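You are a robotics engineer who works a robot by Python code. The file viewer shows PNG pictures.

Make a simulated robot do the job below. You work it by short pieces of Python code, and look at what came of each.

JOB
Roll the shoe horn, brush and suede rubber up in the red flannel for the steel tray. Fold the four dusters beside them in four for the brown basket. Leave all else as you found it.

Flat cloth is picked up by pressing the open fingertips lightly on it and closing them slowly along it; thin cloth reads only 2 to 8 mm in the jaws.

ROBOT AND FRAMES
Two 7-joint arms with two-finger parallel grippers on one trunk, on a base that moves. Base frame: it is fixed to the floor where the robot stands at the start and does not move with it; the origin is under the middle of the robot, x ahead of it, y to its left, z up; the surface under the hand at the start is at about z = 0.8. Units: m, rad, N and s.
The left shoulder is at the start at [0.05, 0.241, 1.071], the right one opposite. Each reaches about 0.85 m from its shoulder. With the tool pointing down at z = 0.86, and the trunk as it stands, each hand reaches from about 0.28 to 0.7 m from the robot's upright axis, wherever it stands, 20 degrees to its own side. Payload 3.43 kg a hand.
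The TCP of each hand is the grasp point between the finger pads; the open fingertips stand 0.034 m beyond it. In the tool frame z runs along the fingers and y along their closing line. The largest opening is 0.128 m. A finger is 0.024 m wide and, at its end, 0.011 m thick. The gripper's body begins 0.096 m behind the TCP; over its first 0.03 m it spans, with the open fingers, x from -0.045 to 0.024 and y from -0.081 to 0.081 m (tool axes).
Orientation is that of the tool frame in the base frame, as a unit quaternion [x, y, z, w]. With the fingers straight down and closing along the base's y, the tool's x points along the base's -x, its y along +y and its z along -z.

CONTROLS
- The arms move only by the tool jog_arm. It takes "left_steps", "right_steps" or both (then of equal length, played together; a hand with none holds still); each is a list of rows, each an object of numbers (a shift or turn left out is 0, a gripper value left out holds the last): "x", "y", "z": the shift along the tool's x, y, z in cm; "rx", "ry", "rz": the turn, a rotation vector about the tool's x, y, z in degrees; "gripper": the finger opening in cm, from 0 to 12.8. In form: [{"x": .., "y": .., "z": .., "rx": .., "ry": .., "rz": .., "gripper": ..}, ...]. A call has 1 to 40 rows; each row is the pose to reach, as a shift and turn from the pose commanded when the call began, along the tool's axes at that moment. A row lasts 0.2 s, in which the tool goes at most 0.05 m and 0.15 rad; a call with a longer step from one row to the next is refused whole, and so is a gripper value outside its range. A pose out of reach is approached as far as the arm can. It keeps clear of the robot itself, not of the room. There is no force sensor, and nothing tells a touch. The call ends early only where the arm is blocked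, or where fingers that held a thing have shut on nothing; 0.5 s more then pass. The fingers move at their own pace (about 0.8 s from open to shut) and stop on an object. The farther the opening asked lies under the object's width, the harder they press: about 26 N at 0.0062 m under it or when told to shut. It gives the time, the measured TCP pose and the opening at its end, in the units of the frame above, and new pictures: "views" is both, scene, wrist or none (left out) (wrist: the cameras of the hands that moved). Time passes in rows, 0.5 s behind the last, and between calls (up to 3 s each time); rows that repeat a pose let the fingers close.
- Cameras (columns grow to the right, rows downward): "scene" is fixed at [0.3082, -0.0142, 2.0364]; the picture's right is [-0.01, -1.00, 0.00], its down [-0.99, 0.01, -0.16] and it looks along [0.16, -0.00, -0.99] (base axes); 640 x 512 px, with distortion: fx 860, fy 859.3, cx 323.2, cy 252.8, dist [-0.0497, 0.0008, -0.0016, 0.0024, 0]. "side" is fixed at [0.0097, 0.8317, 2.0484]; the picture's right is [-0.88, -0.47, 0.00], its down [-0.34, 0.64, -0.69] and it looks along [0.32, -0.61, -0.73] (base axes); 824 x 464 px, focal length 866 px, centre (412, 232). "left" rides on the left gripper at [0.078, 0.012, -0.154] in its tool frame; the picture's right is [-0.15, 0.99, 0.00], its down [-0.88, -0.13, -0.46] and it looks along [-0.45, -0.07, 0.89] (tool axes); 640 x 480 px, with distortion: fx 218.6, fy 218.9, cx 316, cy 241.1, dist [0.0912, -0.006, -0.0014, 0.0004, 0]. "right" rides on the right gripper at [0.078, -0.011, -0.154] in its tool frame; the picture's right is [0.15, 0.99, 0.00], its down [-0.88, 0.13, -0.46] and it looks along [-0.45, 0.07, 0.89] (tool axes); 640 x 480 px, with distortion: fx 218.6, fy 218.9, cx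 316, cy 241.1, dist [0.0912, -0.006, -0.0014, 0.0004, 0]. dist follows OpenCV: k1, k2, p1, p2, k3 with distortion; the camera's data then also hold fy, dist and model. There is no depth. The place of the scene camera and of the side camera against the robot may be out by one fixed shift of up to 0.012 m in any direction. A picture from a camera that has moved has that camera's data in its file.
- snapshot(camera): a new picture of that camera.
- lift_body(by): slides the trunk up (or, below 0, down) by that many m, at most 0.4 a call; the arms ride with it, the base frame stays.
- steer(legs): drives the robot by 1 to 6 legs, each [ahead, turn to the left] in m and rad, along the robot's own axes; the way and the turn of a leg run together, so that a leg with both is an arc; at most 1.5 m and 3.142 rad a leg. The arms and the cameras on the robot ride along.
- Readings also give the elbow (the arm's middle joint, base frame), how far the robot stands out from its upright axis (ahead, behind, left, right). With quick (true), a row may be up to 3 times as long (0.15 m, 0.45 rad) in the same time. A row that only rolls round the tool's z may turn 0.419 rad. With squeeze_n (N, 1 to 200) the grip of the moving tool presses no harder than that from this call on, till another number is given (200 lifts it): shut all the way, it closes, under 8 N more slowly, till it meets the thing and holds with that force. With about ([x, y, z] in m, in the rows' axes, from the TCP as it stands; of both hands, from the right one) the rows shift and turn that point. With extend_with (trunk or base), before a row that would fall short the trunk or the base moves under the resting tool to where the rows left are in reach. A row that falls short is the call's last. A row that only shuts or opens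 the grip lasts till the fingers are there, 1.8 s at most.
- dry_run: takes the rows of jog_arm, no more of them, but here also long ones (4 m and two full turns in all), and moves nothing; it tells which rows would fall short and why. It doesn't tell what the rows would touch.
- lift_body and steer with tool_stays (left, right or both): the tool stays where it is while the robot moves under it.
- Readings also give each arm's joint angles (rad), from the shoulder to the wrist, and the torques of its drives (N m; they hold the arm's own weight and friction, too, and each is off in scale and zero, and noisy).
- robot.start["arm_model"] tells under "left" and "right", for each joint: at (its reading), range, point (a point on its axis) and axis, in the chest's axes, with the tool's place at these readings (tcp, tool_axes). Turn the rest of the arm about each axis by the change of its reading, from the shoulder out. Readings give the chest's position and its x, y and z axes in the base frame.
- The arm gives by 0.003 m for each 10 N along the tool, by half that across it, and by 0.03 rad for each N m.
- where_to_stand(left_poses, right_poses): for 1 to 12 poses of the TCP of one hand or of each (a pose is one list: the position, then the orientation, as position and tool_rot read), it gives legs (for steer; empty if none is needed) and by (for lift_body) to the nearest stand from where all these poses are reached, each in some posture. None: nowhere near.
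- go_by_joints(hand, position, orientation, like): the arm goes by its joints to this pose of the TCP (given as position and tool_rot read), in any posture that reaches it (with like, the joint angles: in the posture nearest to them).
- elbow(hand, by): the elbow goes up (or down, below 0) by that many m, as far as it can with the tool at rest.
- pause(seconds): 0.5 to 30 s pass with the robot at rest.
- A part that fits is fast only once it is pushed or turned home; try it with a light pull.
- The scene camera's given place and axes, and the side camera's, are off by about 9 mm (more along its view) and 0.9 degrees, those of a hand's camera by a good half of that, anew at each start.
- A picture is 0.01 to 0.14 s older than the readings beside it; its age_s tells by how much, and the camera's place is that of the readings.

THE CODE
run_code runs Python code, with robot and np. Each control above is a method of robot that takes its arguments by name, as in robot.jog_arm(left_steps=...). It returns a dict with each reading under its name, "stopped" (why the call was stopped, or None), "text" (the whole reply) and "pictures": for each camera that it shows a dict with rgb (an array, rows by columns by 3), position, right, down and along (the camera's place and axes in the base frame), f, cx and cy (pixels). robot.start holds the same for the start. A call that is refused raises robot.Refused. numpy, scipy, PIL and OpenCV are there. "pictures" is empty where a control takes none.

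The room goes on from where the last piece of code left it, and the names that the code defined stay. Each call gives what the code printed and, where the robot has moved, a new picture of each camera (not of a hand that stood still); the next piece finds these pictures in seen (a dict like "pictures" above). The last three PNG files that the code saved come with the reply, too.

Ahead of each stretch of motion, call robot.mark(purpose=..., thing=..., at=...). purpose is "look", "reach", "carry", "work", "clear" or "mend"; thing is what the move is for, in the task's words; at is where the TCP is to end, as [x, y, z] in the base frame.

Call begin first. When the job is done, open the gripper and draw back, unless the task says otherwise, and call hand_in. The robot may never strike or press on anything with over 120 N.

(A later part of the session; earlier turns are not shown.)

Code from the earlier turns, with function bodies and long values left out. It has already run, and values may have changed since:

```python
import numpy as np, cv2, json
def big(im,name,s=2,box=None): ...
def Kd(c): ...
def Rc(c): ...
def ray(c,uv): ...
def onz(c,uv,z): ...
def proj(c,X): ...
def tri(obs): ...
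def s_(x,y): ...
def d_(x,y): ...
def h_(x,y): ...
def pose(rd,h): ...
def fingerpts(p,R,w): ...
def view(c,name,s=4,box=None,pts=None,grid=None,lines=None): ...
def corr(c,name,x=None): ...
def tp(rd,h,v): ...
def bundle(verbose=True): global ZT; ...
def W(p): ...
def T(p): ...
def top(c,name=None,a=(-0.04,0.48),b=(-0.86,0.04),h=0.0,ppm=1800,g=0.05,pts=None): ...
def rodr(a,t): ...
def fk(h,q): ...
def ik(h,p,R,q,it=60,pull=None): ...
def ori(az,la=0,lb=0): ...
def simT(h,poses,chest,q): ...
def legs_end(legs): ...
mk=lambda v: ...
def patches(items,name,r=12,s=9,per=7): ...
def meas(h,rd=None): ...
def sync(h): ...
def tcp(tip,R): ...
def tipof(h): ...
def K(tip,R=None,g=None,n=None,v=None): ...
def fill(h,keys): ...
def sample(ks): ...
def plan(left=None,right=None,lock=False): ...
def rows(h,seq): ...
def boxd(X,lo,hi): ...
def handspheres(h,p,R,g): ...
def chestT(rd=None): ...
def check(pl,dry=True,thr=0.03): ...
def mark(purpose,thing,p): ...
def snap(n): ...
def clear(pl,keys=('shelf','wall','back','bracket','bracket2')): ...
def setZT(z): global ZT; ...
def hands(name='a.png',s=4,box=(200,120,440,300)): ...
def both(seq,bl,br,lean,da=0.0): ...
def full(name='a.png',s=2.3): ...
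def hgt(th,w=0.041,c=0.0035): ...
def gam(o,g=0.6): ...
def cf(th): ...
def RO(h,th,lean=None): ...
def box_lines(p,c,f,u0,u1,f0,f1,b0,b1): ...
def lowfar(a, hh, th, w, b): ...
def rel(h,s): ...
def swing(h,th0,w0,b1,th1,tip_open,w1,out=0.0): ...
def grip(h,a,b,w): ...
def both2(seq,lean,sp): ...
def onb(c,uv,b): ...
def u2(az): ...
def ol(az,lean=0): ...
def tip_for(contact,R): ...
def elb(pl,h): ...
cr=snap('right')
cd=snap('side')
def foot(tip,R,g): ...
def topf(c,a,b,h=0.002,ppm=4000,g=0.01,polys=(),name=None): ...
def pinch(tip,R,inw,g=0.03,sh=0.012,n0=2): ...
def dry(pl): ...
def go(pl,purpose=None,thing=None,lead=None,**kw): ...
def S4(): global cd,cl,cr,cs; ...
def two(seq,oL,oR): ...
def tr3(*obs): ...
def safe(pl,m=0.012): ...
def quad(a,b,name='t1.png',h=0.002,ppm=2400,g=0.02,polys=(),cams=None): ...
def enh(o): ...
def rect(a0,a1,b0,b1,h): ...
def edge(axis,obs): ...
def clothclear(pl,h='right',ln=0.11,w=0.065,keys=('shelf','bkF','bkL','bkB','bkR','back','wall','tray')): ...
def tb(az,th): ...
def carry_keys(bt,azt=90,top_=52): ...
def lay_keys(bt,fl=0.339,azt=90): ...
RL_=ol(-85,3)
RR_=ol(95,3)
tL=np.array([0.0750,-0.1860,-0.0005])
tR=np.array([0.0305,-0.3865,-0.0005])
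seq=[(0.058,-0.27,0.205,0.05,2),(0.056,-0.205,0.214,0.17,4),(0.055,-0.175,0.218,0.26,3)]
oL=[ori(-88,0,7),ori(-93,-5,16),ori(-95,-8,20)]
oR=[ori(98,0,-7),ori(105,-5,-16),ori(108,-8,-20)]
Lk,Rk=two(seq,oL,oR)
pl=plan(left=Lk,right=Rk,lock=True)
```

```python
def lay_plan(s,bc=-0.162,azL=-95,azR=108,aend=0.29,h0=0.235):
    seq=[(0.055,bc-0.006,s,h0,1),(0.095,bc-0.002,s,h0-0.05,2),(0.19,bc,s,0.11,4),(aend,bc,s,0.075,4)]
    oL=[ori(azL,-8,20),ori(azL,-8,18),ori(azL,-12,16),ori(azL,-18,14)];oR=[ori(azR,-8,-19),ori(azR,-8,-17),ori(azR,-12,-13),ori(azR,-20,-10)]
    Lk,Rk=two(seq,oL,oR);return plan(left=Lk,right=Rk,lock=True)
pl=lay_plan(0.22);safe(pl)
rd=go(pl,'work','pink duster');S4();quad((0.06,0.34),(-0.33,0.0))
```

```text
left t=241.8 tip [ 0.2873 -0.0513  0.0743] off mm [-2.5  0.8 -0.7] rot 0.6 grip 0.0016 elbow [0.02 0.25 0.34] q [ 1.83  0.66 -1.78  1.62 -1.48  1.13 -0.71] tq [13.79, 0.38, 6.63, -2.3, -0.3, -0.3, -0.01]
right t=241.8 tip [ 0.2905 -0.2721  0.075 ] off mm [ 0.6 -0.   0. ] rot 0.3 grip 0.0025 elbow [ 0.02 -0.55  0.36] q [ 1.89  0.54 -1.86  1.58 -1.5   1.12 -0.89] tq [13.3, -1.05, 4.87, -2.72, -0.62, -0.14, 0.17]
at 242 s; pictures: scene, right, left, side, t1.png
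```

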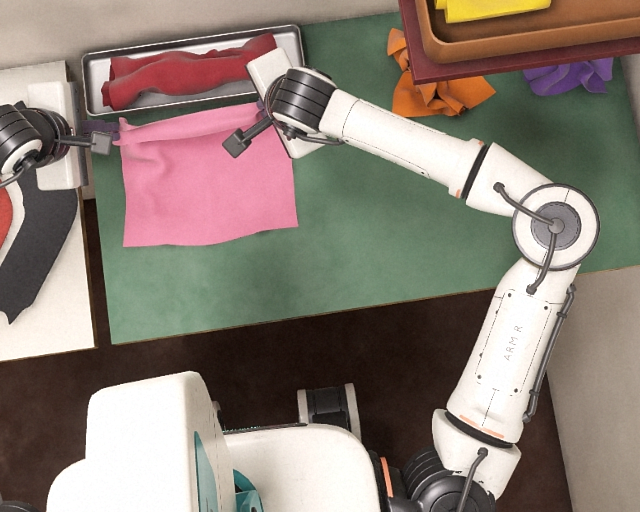

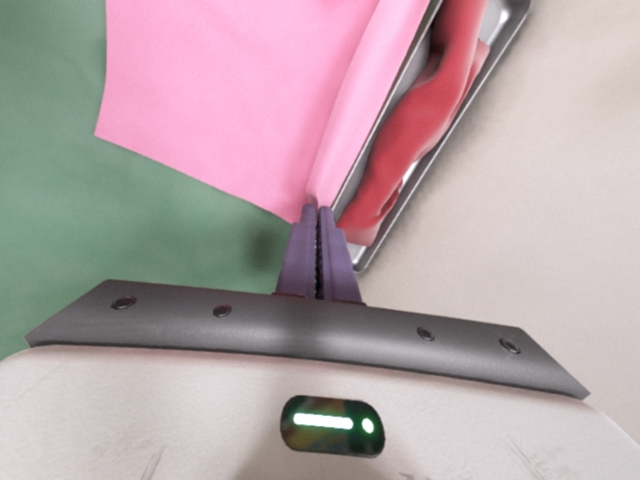

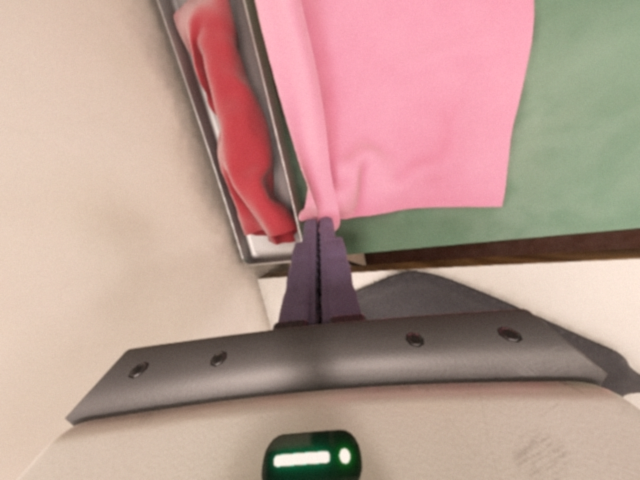

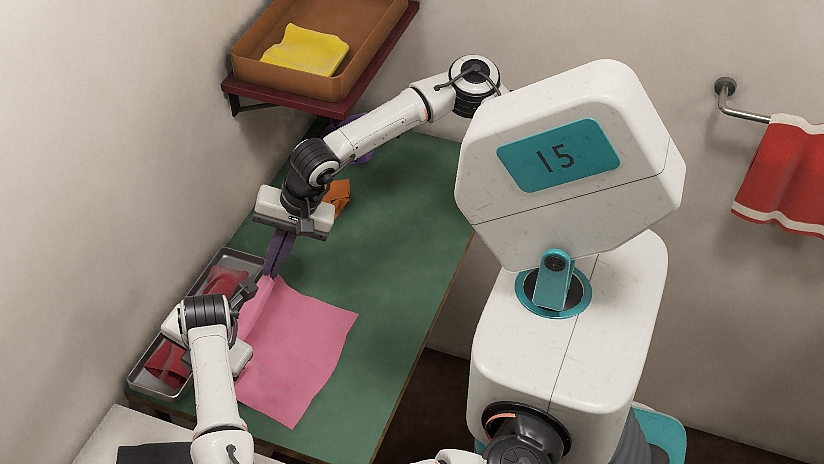

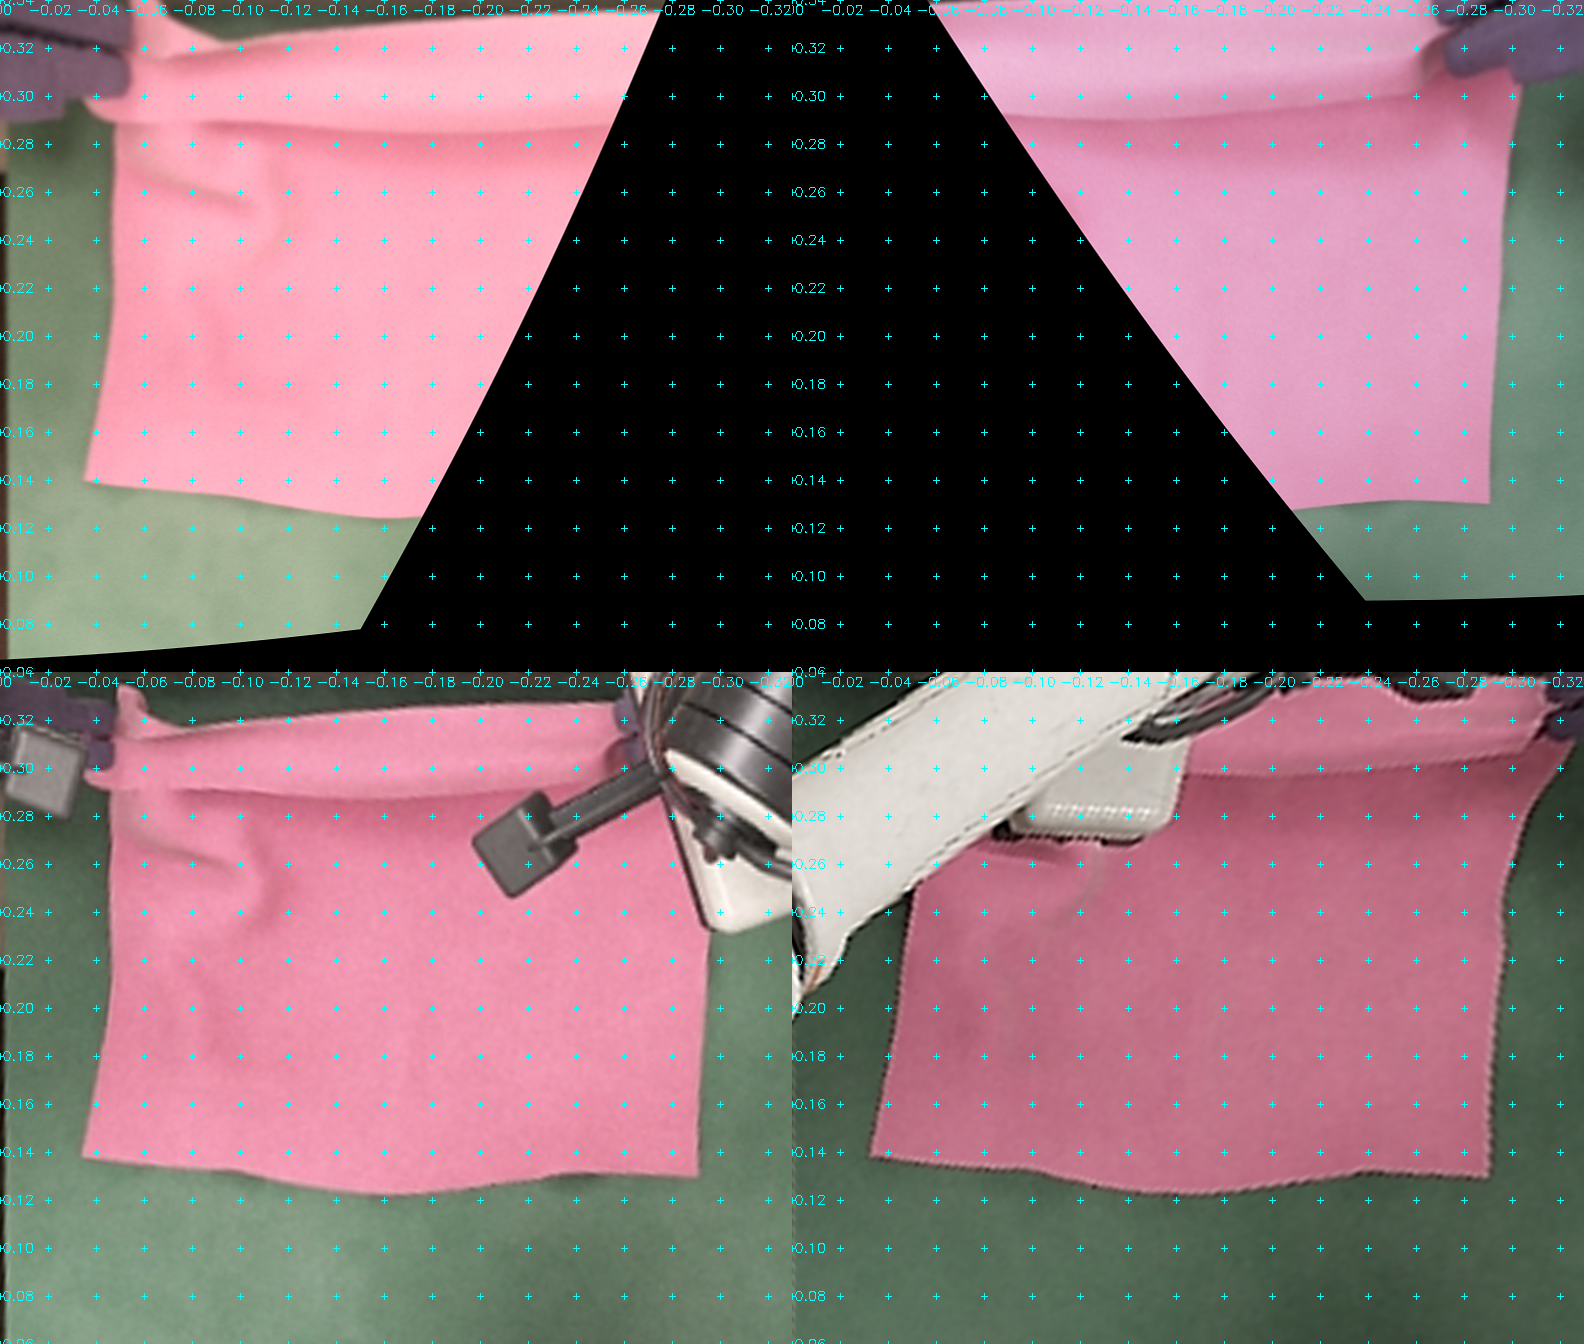

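```python
def fold_keys(eL,eR,azL,azR,arc=((0.098,0.082,2),(0.05,0.07,2),(0.012,0.048,2),(-0.006,0.028,1))):
    la=[-12,-6,-2,0];lb=[11,8,5,4]
    Lk=[K(np.array(eL)+[d,0,h],ori(azL,la[i],lb[i]),None,n) for i,(d,h,n) in enumerate(arc)]
    Rk=[K(np.array(eR)+[d,0,h],ori(azR,la[i],-lb[i]*0.8),None,n) for i,(d,h,n) in enumerate(arc)]
    return Lk,Rk
eL=np.array([0.163,-0.0505,0]);eR=np.array([0.156,-0.2725,0])
Lk,Rk=fold_keys(eL,eR,-96,106);pl=plan(left=Lk,right=Rk,lock=True);safe(pl)
rd=go(pl,'work','pink duster');S4();quad((0.08,0.30),(-0.33,-0.01),ppm=2600);full('t2.png')
```

```text
left t=243.7 tip [ 0.1542 -0.0503  0.0278] off mm [-2.9  0.1 -0.2] rot 0.5 grip 0.0016 elbow [0.02 0.24 0.34] q [ 1.85  0.61 -1.86  1.83 -1.35  1.34 -0.49] tq [12.2, 0.44, 6.24, -2.19, 0.0, 0.3, -0.1]
right t=243.7 tip [ 0.1496 -0.2728  0.0283] off mm [-0.3 -0.4  0.3] rot 0.3 grip 0.0025 elbow [ 0.02 -0.55  0.36] q [ 1.9   0.53 -1.91  1.79 -1.3   1.3  -0.69] tq [11.9, -0.59, 4.98, -2.71, -0.21, 0.46, 0.09]
at 244 s; pictures: scene, right, left, side, t1.png, t2.png
```

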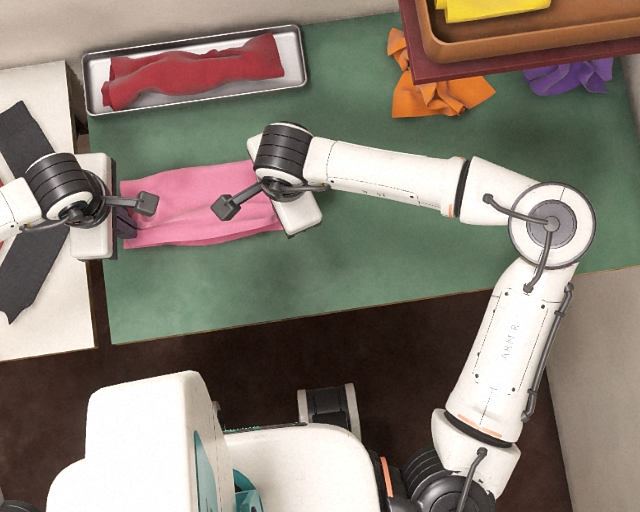

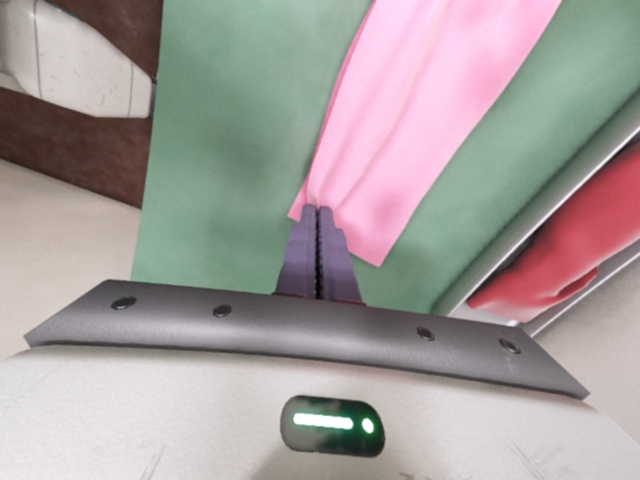

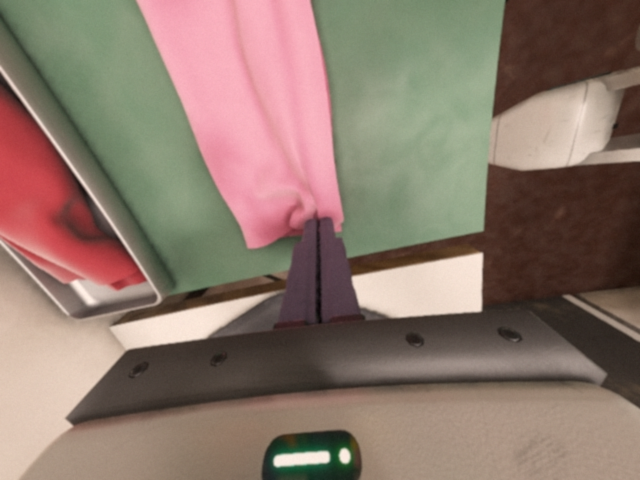

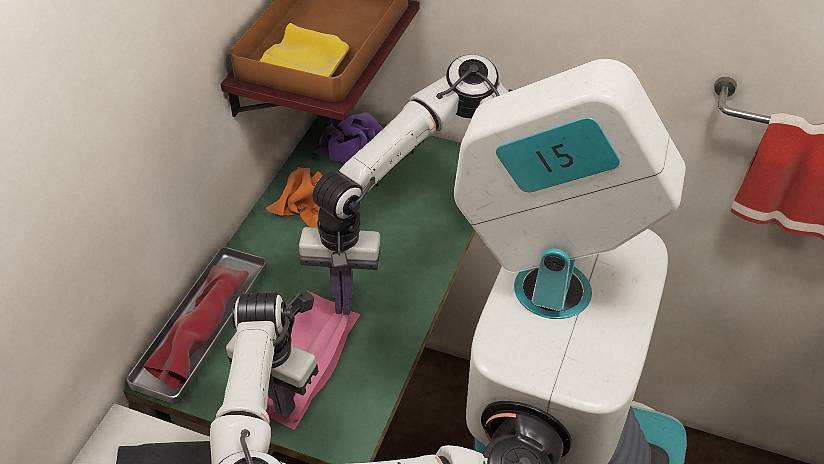

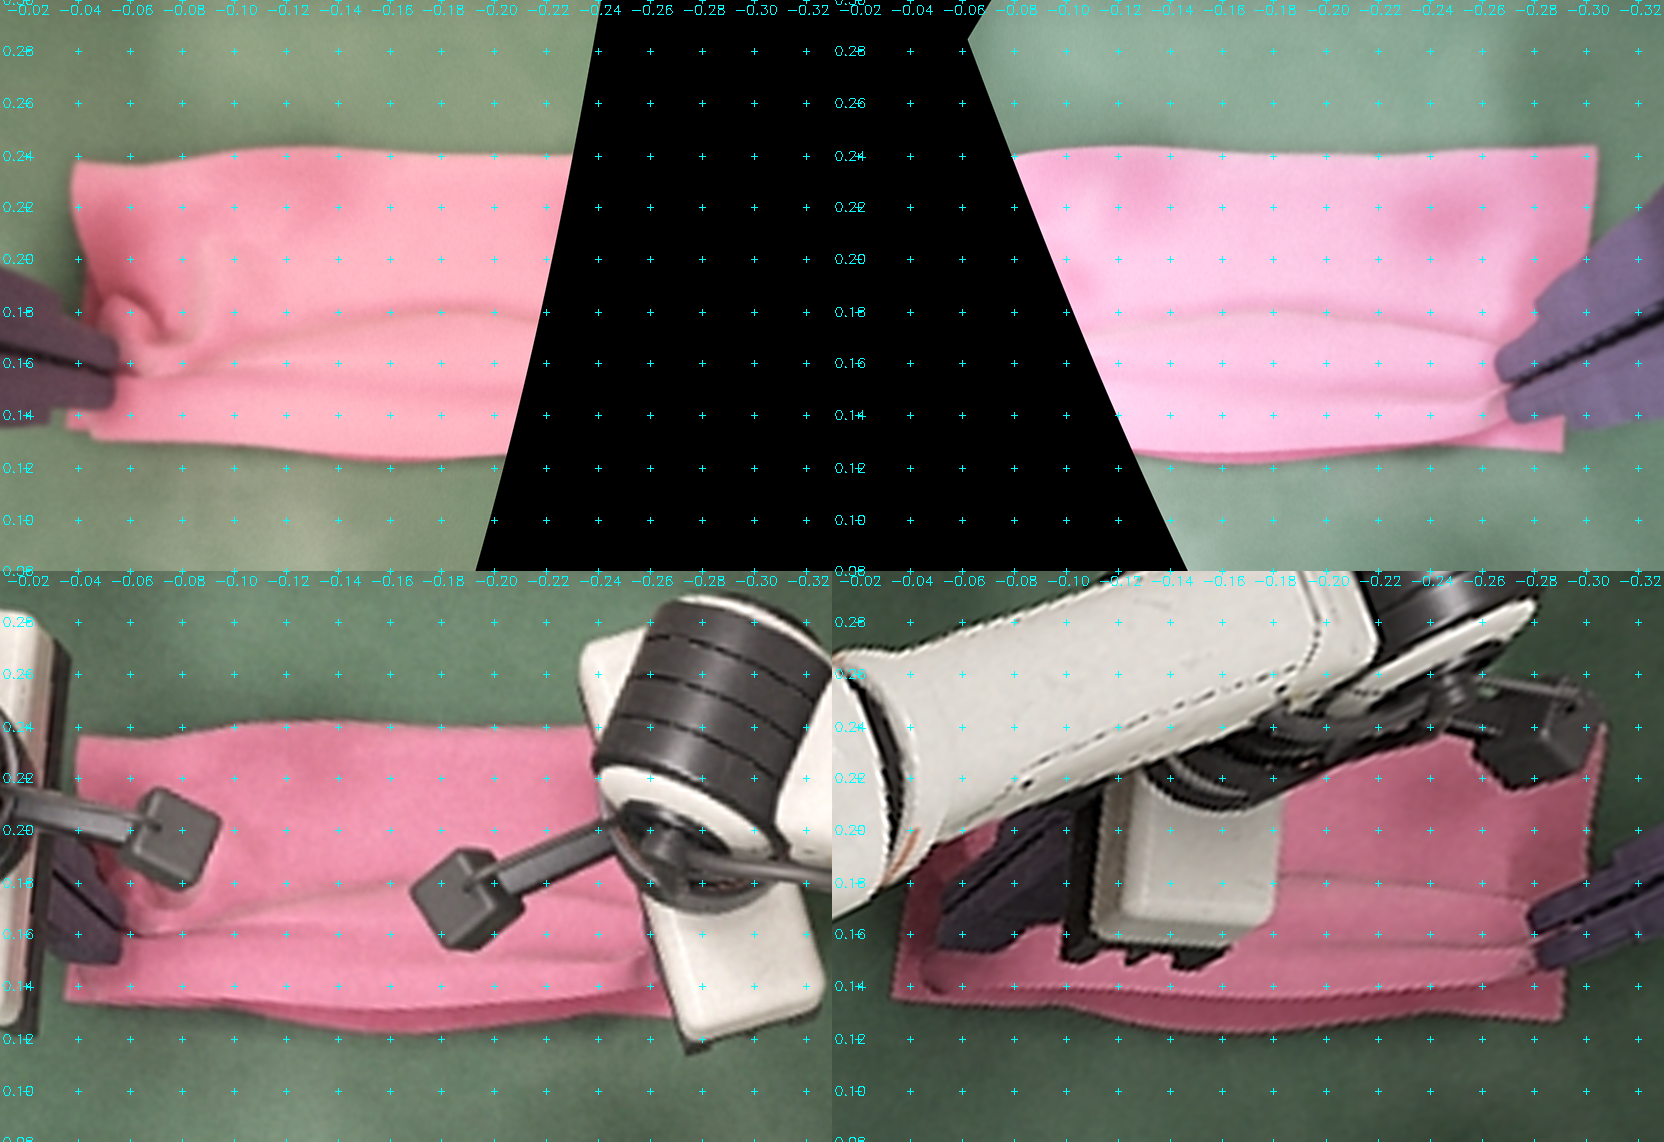

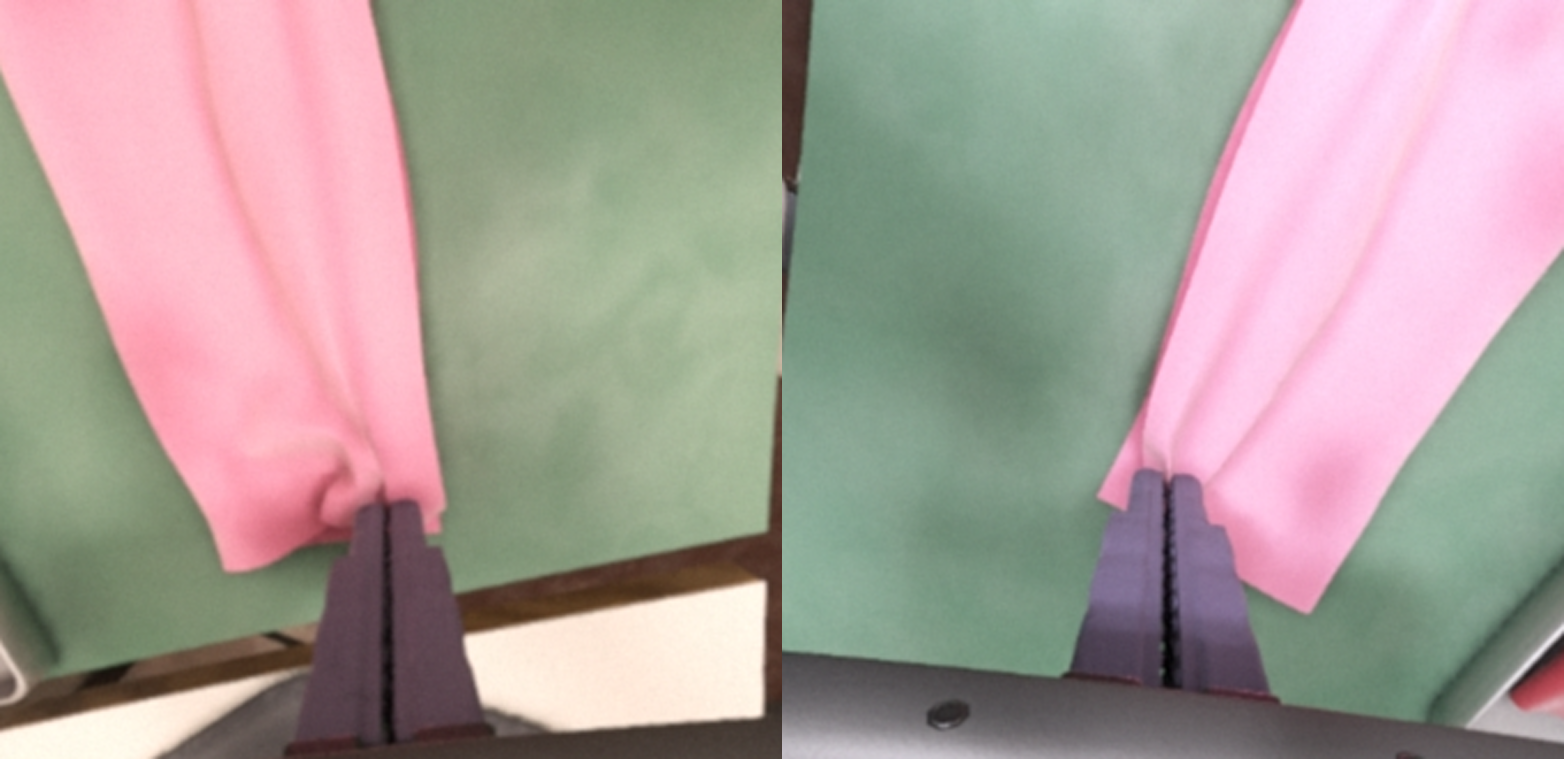

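```python
eL=np.array([0.168,-0.050,0.005]);eR=np.array([0.160,-0.2725,0.0045])
pl=plan(left=[K(eL,n=2),K(eL+0.008*u2(174),None,0.026,n=3)],right=[K(eR,n=2),K(eR+0.013*u2(196)+[0,0,-0.001],None,0.032,n=3)],lock=True)
go(pl,'work','pink duster',squeeze_n=40)
tl=tipof('left');tr=tipof('right')
Lk=[K(tl+[-0.001,0.003,0.03],n=2),K((0.15,-0.015,0.08),ori(-90,0,24),0.034,n=4)]
Rk=[K(tr+[-0.001,0,0.03],n=2),K((0.18,-0.19,0.05),ori(165,0,0),0.07,n=5)]
pl=plan(left=Lk,right=Rk,lock=True);safe(pl)
rd=go(pl,'clear','pink duster');S4();quad((0.08,0.30),(-0.33,-0.01),ppm=2600)
```

```text
left t=245.2 tip [ 0.1573 -0.0486  0.0044] off mm [-2.6  0.6 -0.6] rot 0.6 grip 0.0265 elbow [0.03 0.23 0.33] q [ 1.8   0.61 -1.87  1.81 -1.39  1.3  -0.5 ] tq [12.55, -0.22, 6.58, -2.04, 0.18, -0.01, -0.12]
right t=245.2 tip [ 0.1483 -0.2765  0.0048] off mm [ 0.9 -0.5  1.3] rot 0.2 grip 0.0322 elbow [ 0.02 -0.55  0.35] q [ 1.86  0.54 -1.93  1.8  -1.35  1.26 -0.68] tq [11.38, -1.54, 4.21, -1.7, 0.1, 0.21, 0.17]
left t=247.7 tip [ 0.1471 -0.0146  0.0799] off mm [-2.8  0.5 -0.2] rot 0.5 grip 0.0334 elbow [-0.05  0.32  0.32] q [ 1.81  0.99 -1.71  1.9  -1.16  1.26 -0.68] tq [10.96, -1.83, 6.78, -2.04, 0.36, -0.25, -0.04]
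right t=247.7 tip [ 0.1806 -0.1902  0.0507] off mm [ 0.7 -0.3  0.7] rot 0.2 grip 0.0702 elbow [ 0.05 -0.46  0.35] q [ 1.83  0.22 -1.77  1.47 -1.3   1.46 -1.69] tq [13.25, -0.96, 5.2, -2.68, -0.1, 0.14, 0.14]
at 248 s; pictures: scene, right, left, side, t1.png
```

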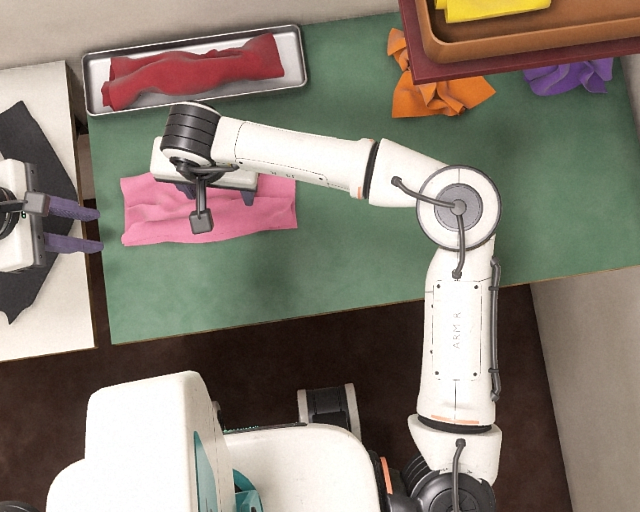

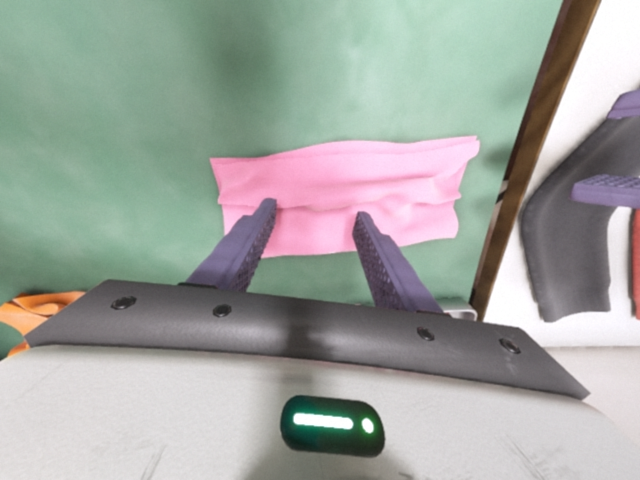

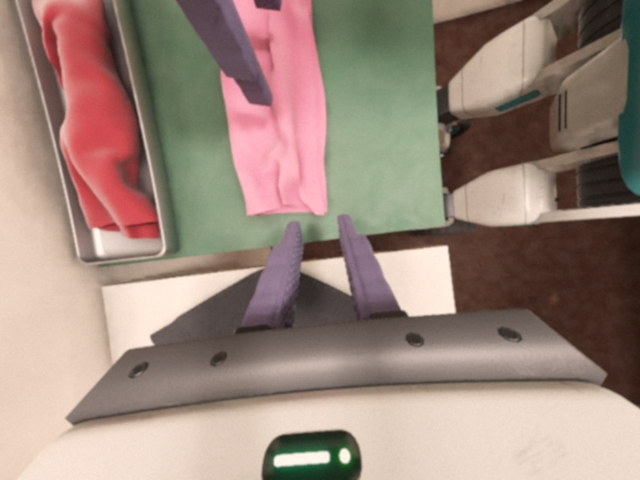

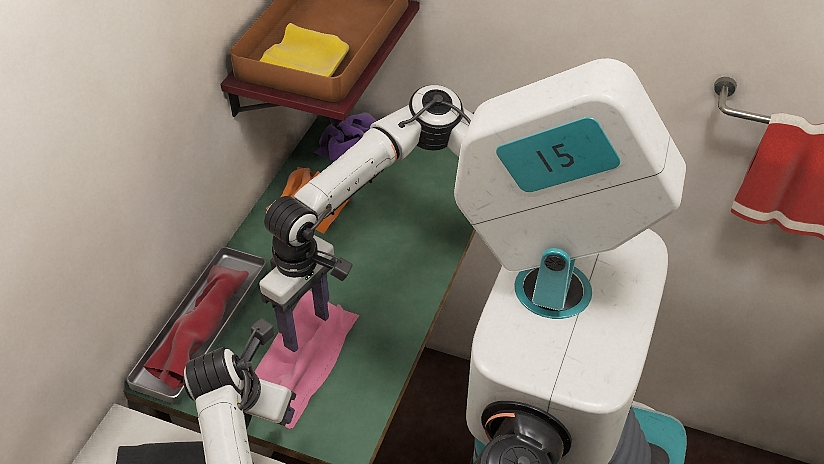

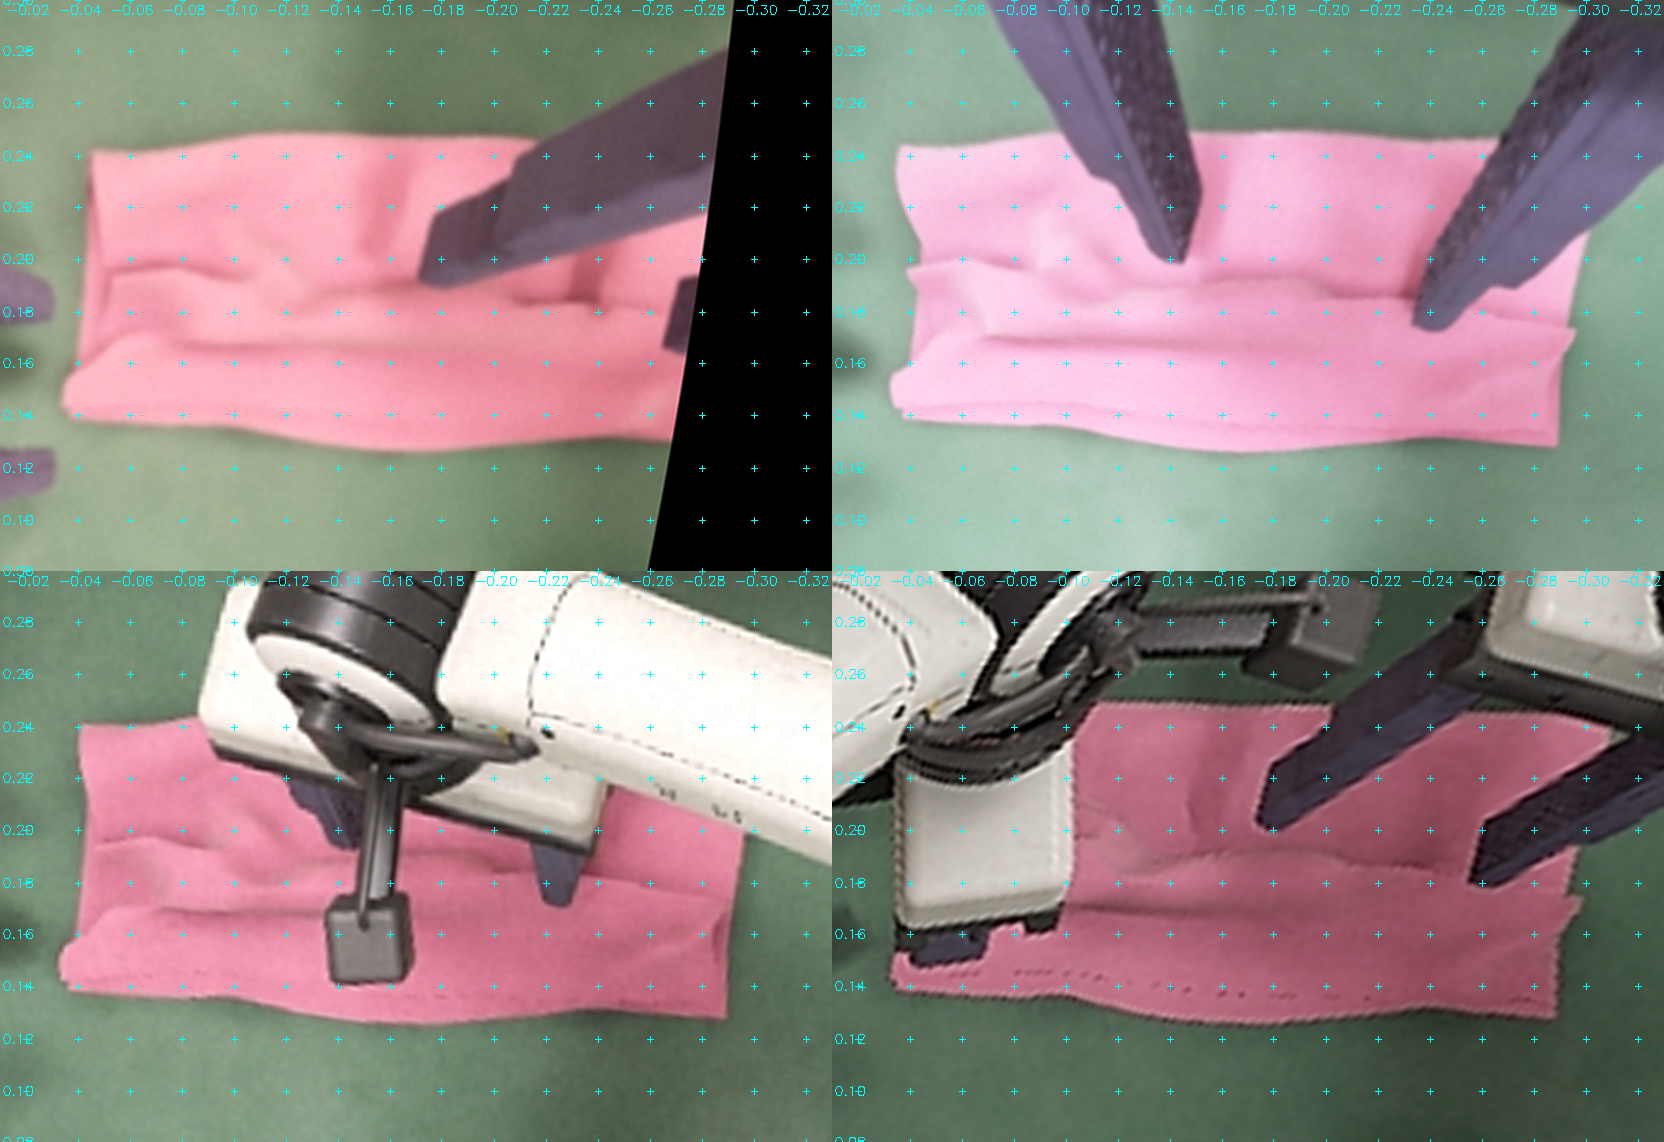

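```python
Rm=ol(178,0);tm=np.array([0.190,-0.163,0.0008])
pl=plan(right=[K(tm+[0,0,0.018],Rm,0.062,n=2),K(tm,Rm,0.062,n=2),K(tm,Rm,0.0,n=9),K(tm,Rm,0.0,n=1)]);safe(pl)
rd=go(pl,'work','pink duster',squeeze_n=20);S4();quad((0.08,0.30),(-0.33,-0.01),ppm=2600)
```

```text
right t=257.2 tip [ 0.1907 -0.1633  0.003 ] off mm [ 0.7 -0.4  2.2] rot 0.3 grip 0.0035 elbow [ 0.06 -0.43  0.32] q [ 1.72  0.13 -1.8   1.36 -1.38  1.4  -1.92] tq [12.49, -0.97, 4.21, -1.72, -0.17, -0.13, 0.13]
at 257 s; pictures: scene, right, side, t1.png
```

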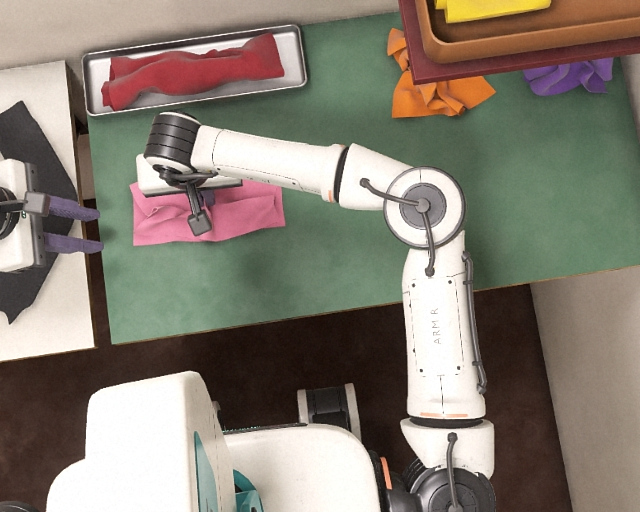

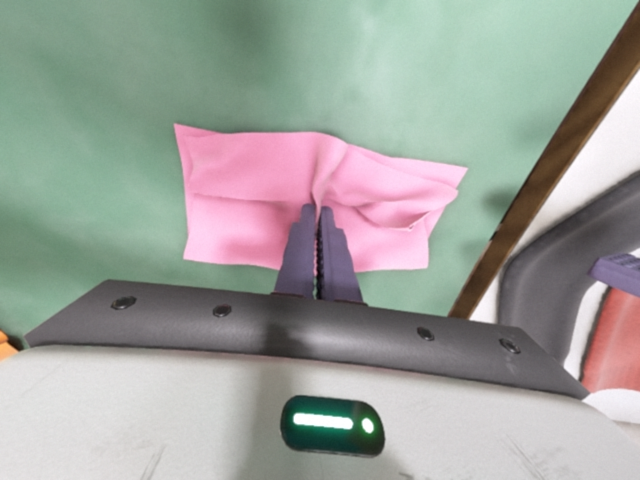

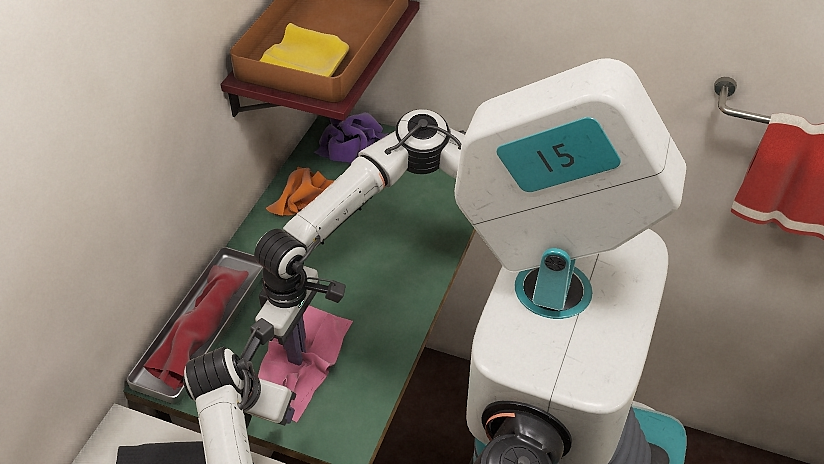

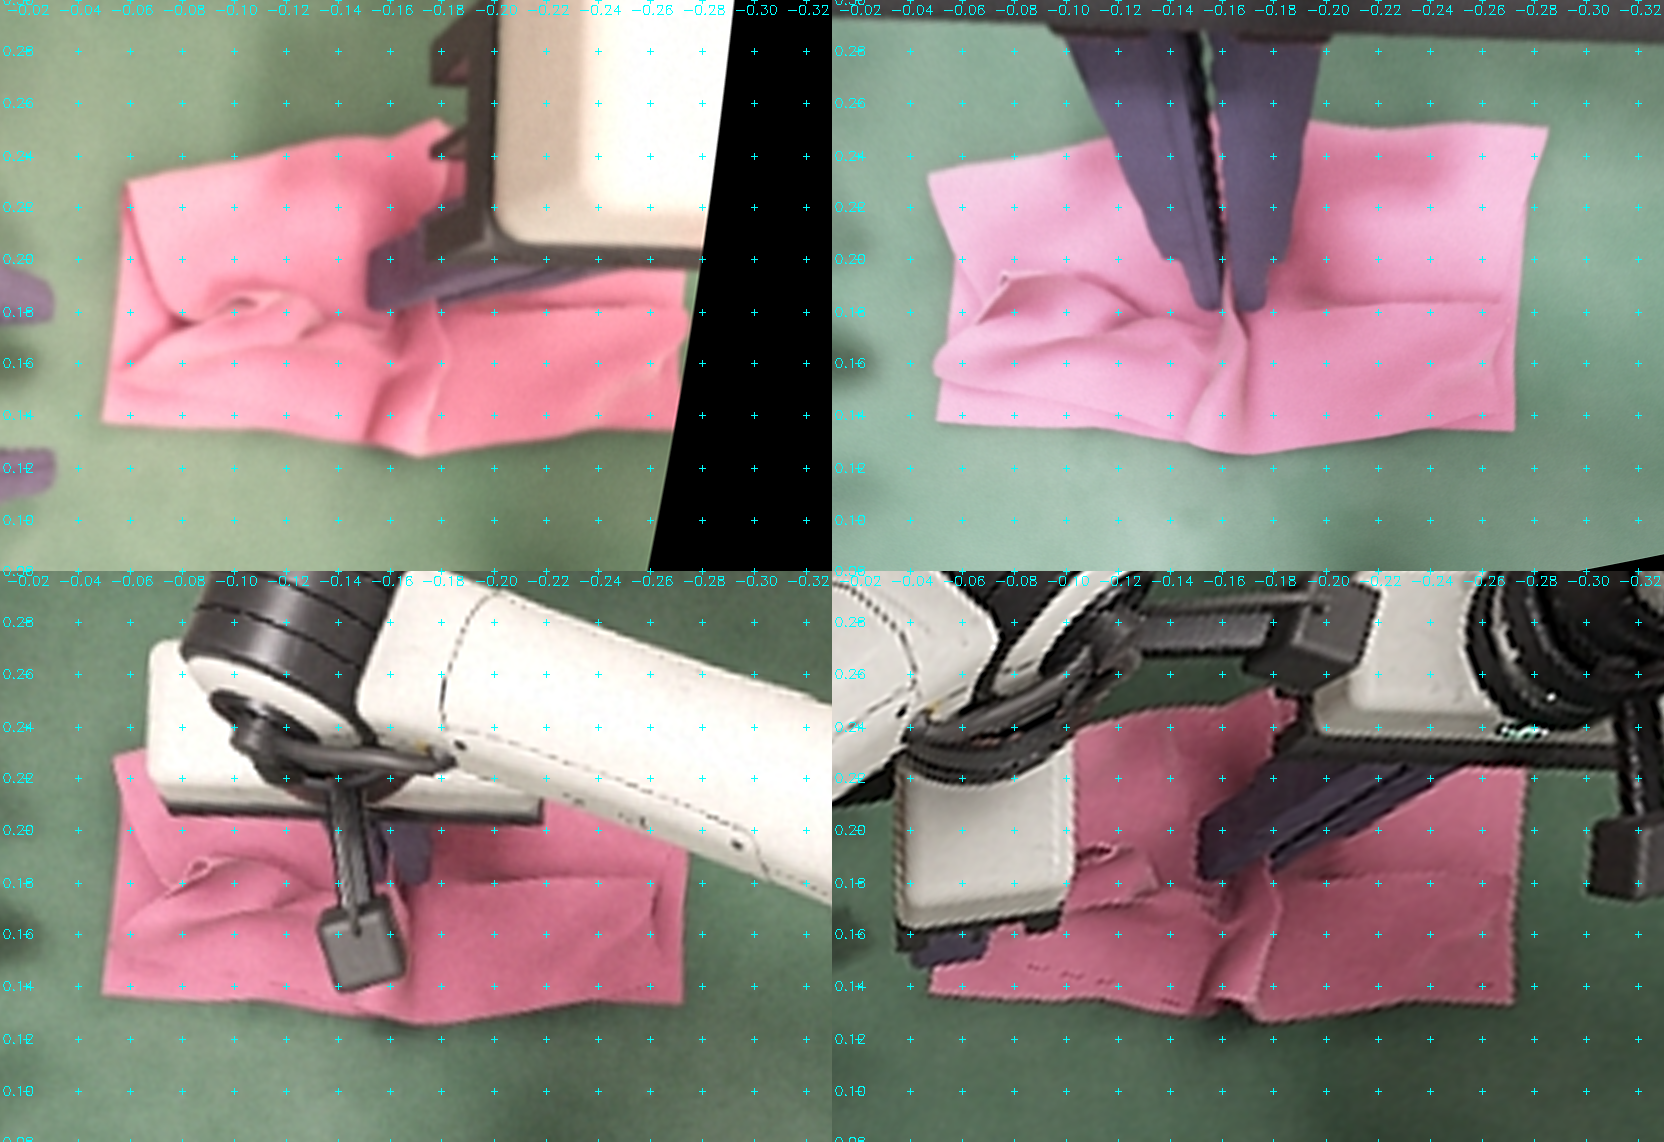

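```python
pl=plan(right=[K(tm+[0,0,0.03],n=2),K(tm+[0,0,0.14],n=4)]);safe(pl)
rd=go(pl,'work','pink duster');S4();full('t1.png');view(cd,'t2.png',6,box=(220,230,380,420))
```

```text
right t=259.1 tip [ 0.1905 -0.1636  0.1414] off mm [ 0.5 -0.7  0.6] rot 0.2 grip 0.003 elbow [ 0.04 -0.43  0.39] q [ 1.94  0.11 -1.66  1.26 -1.21  1.63 -1.98] tq [13.2, -0.27, 4.54, -2.96, -0.25, 0.04, 0.15]
at 259 s; pictures: scene, right, side, t1.png, t2.png
```

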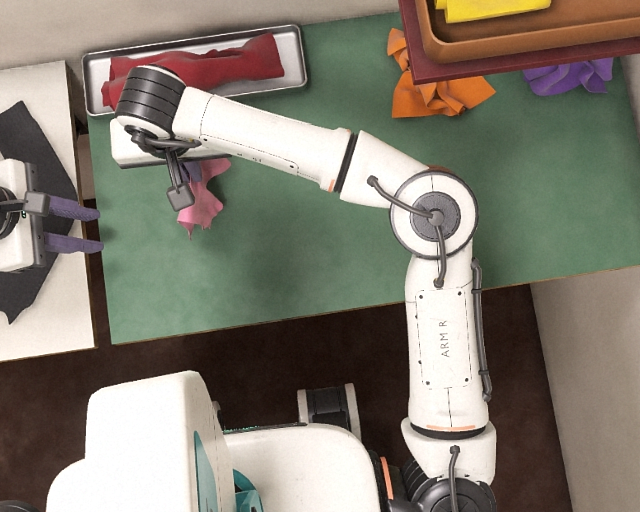

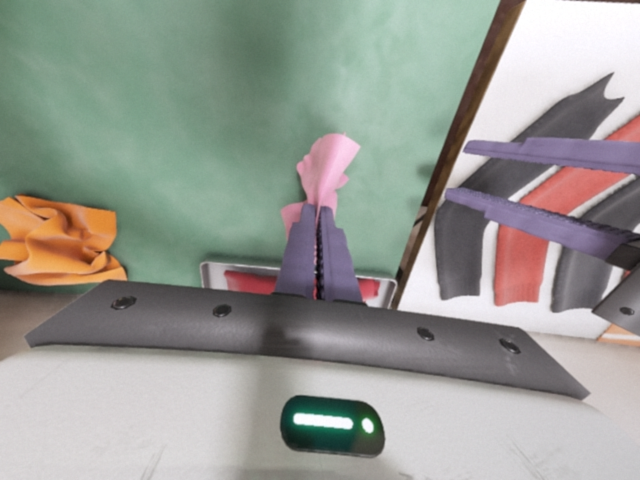

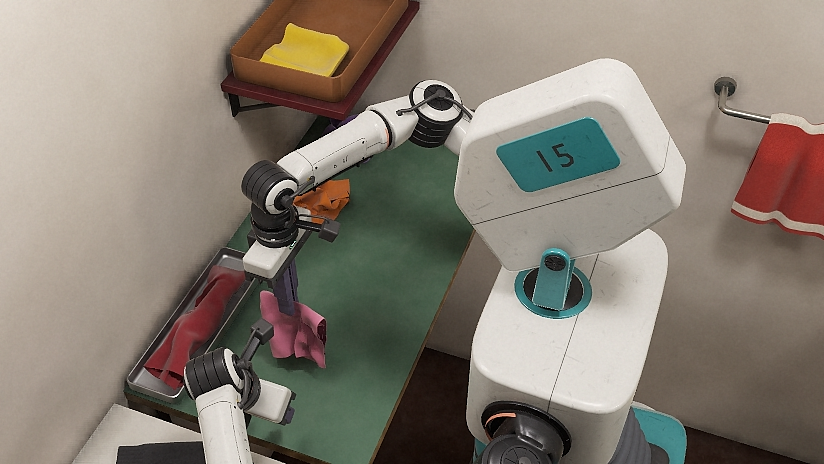

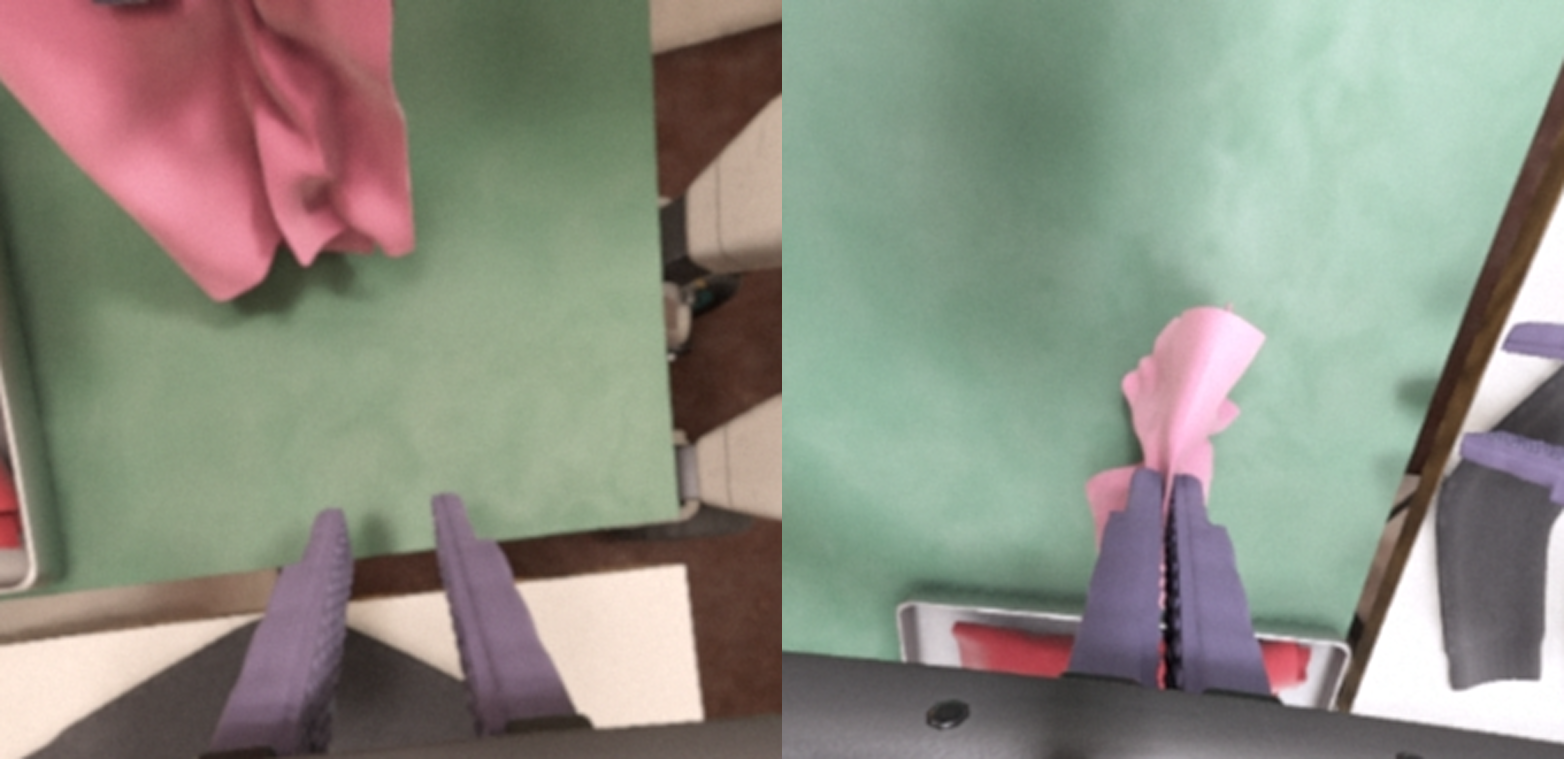

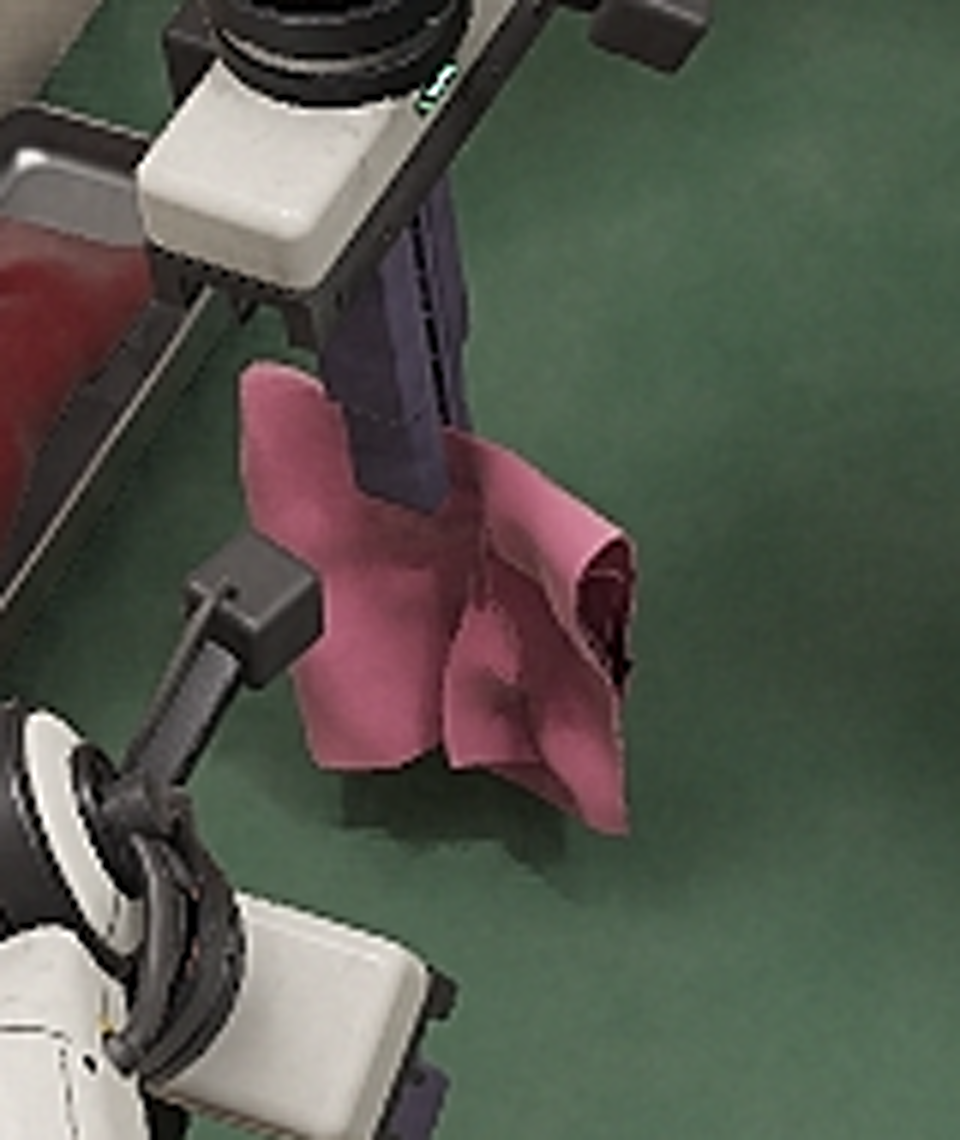

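```python
bt=-0.70
def lay_keys(bt,fl=0.339,azt=90,th0=52,aend=0.283):
    return [K((0.392,bt,fl+0.107),tb(azt,th0),n=2),K((0.372,bt,fl+0.098),tb(azt,th0-2),n=2),K((0.343,bt,fl+0.089),tb(azt,(th0+47)/2),n=2),K((0.312,bt,fl+0.064),tb(azt,46),n=2),K((aend+0.01,bt,fl+0.037),tb(azt,40),n=2),K((aend,bt,fl+0.015),tb(azt,35),n=2)]
ck=[K((0.17,-0.23,0.33),tb(150,14)),K((0.18,-0.335,0.505),tb(115,36)),K((0.26,-0.56,0.54),tb(92,50)),K((0.345,bt+0.01,0.505),tb(84,58)),K((0.378,bt,0.462),tb(84,58))]
pl=plan(right=ck+lay_keys(bt,azt=84,th0=58));check(pl,dry=False);print(dry(pl))
pl=plan(right=ck);safe(pl);print(clothclear(pl))
rd=go(pl,'carry','pink duster');S4();view(cd,'t1.png',7,box=(210,0,430,130));view(cr,'t2.png',3,box=(140,40,540,320))
```

```text
right 38 rows; ikerr 0.000 lim 0.21 (6, 9) q [ 2.33  1.   -1.75  1.01 -1.52  1.58 -1.5 ] near: {'bkF': (0.013, 37, 'hand27')}
hands apart 0.083 at row 0
every row is in reach
{'bkF': (0.022, 13), 'bkL': (0.021, 13), 'bkR': (0.017, 25), 'bkB': (0.023, 25), 'shelf': (0.015, 25)}
right t=266.3 tip [ 0.3794 -0.7008  0.4608] off mm [ 1.5 -0.8 -1. ] rot 0.4 grip 0.003 elbow [-0.08 -0.62  0.42] q [ 2.31  0.83 -1.69  0.74 -1.53  1.21 -1.59] tq [12.08, -7.37, 3.38, -0.69, -0.25, -0.88, 0.22]
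at 266 s; pictures: scene, right, side, t1.png, t2.png
```

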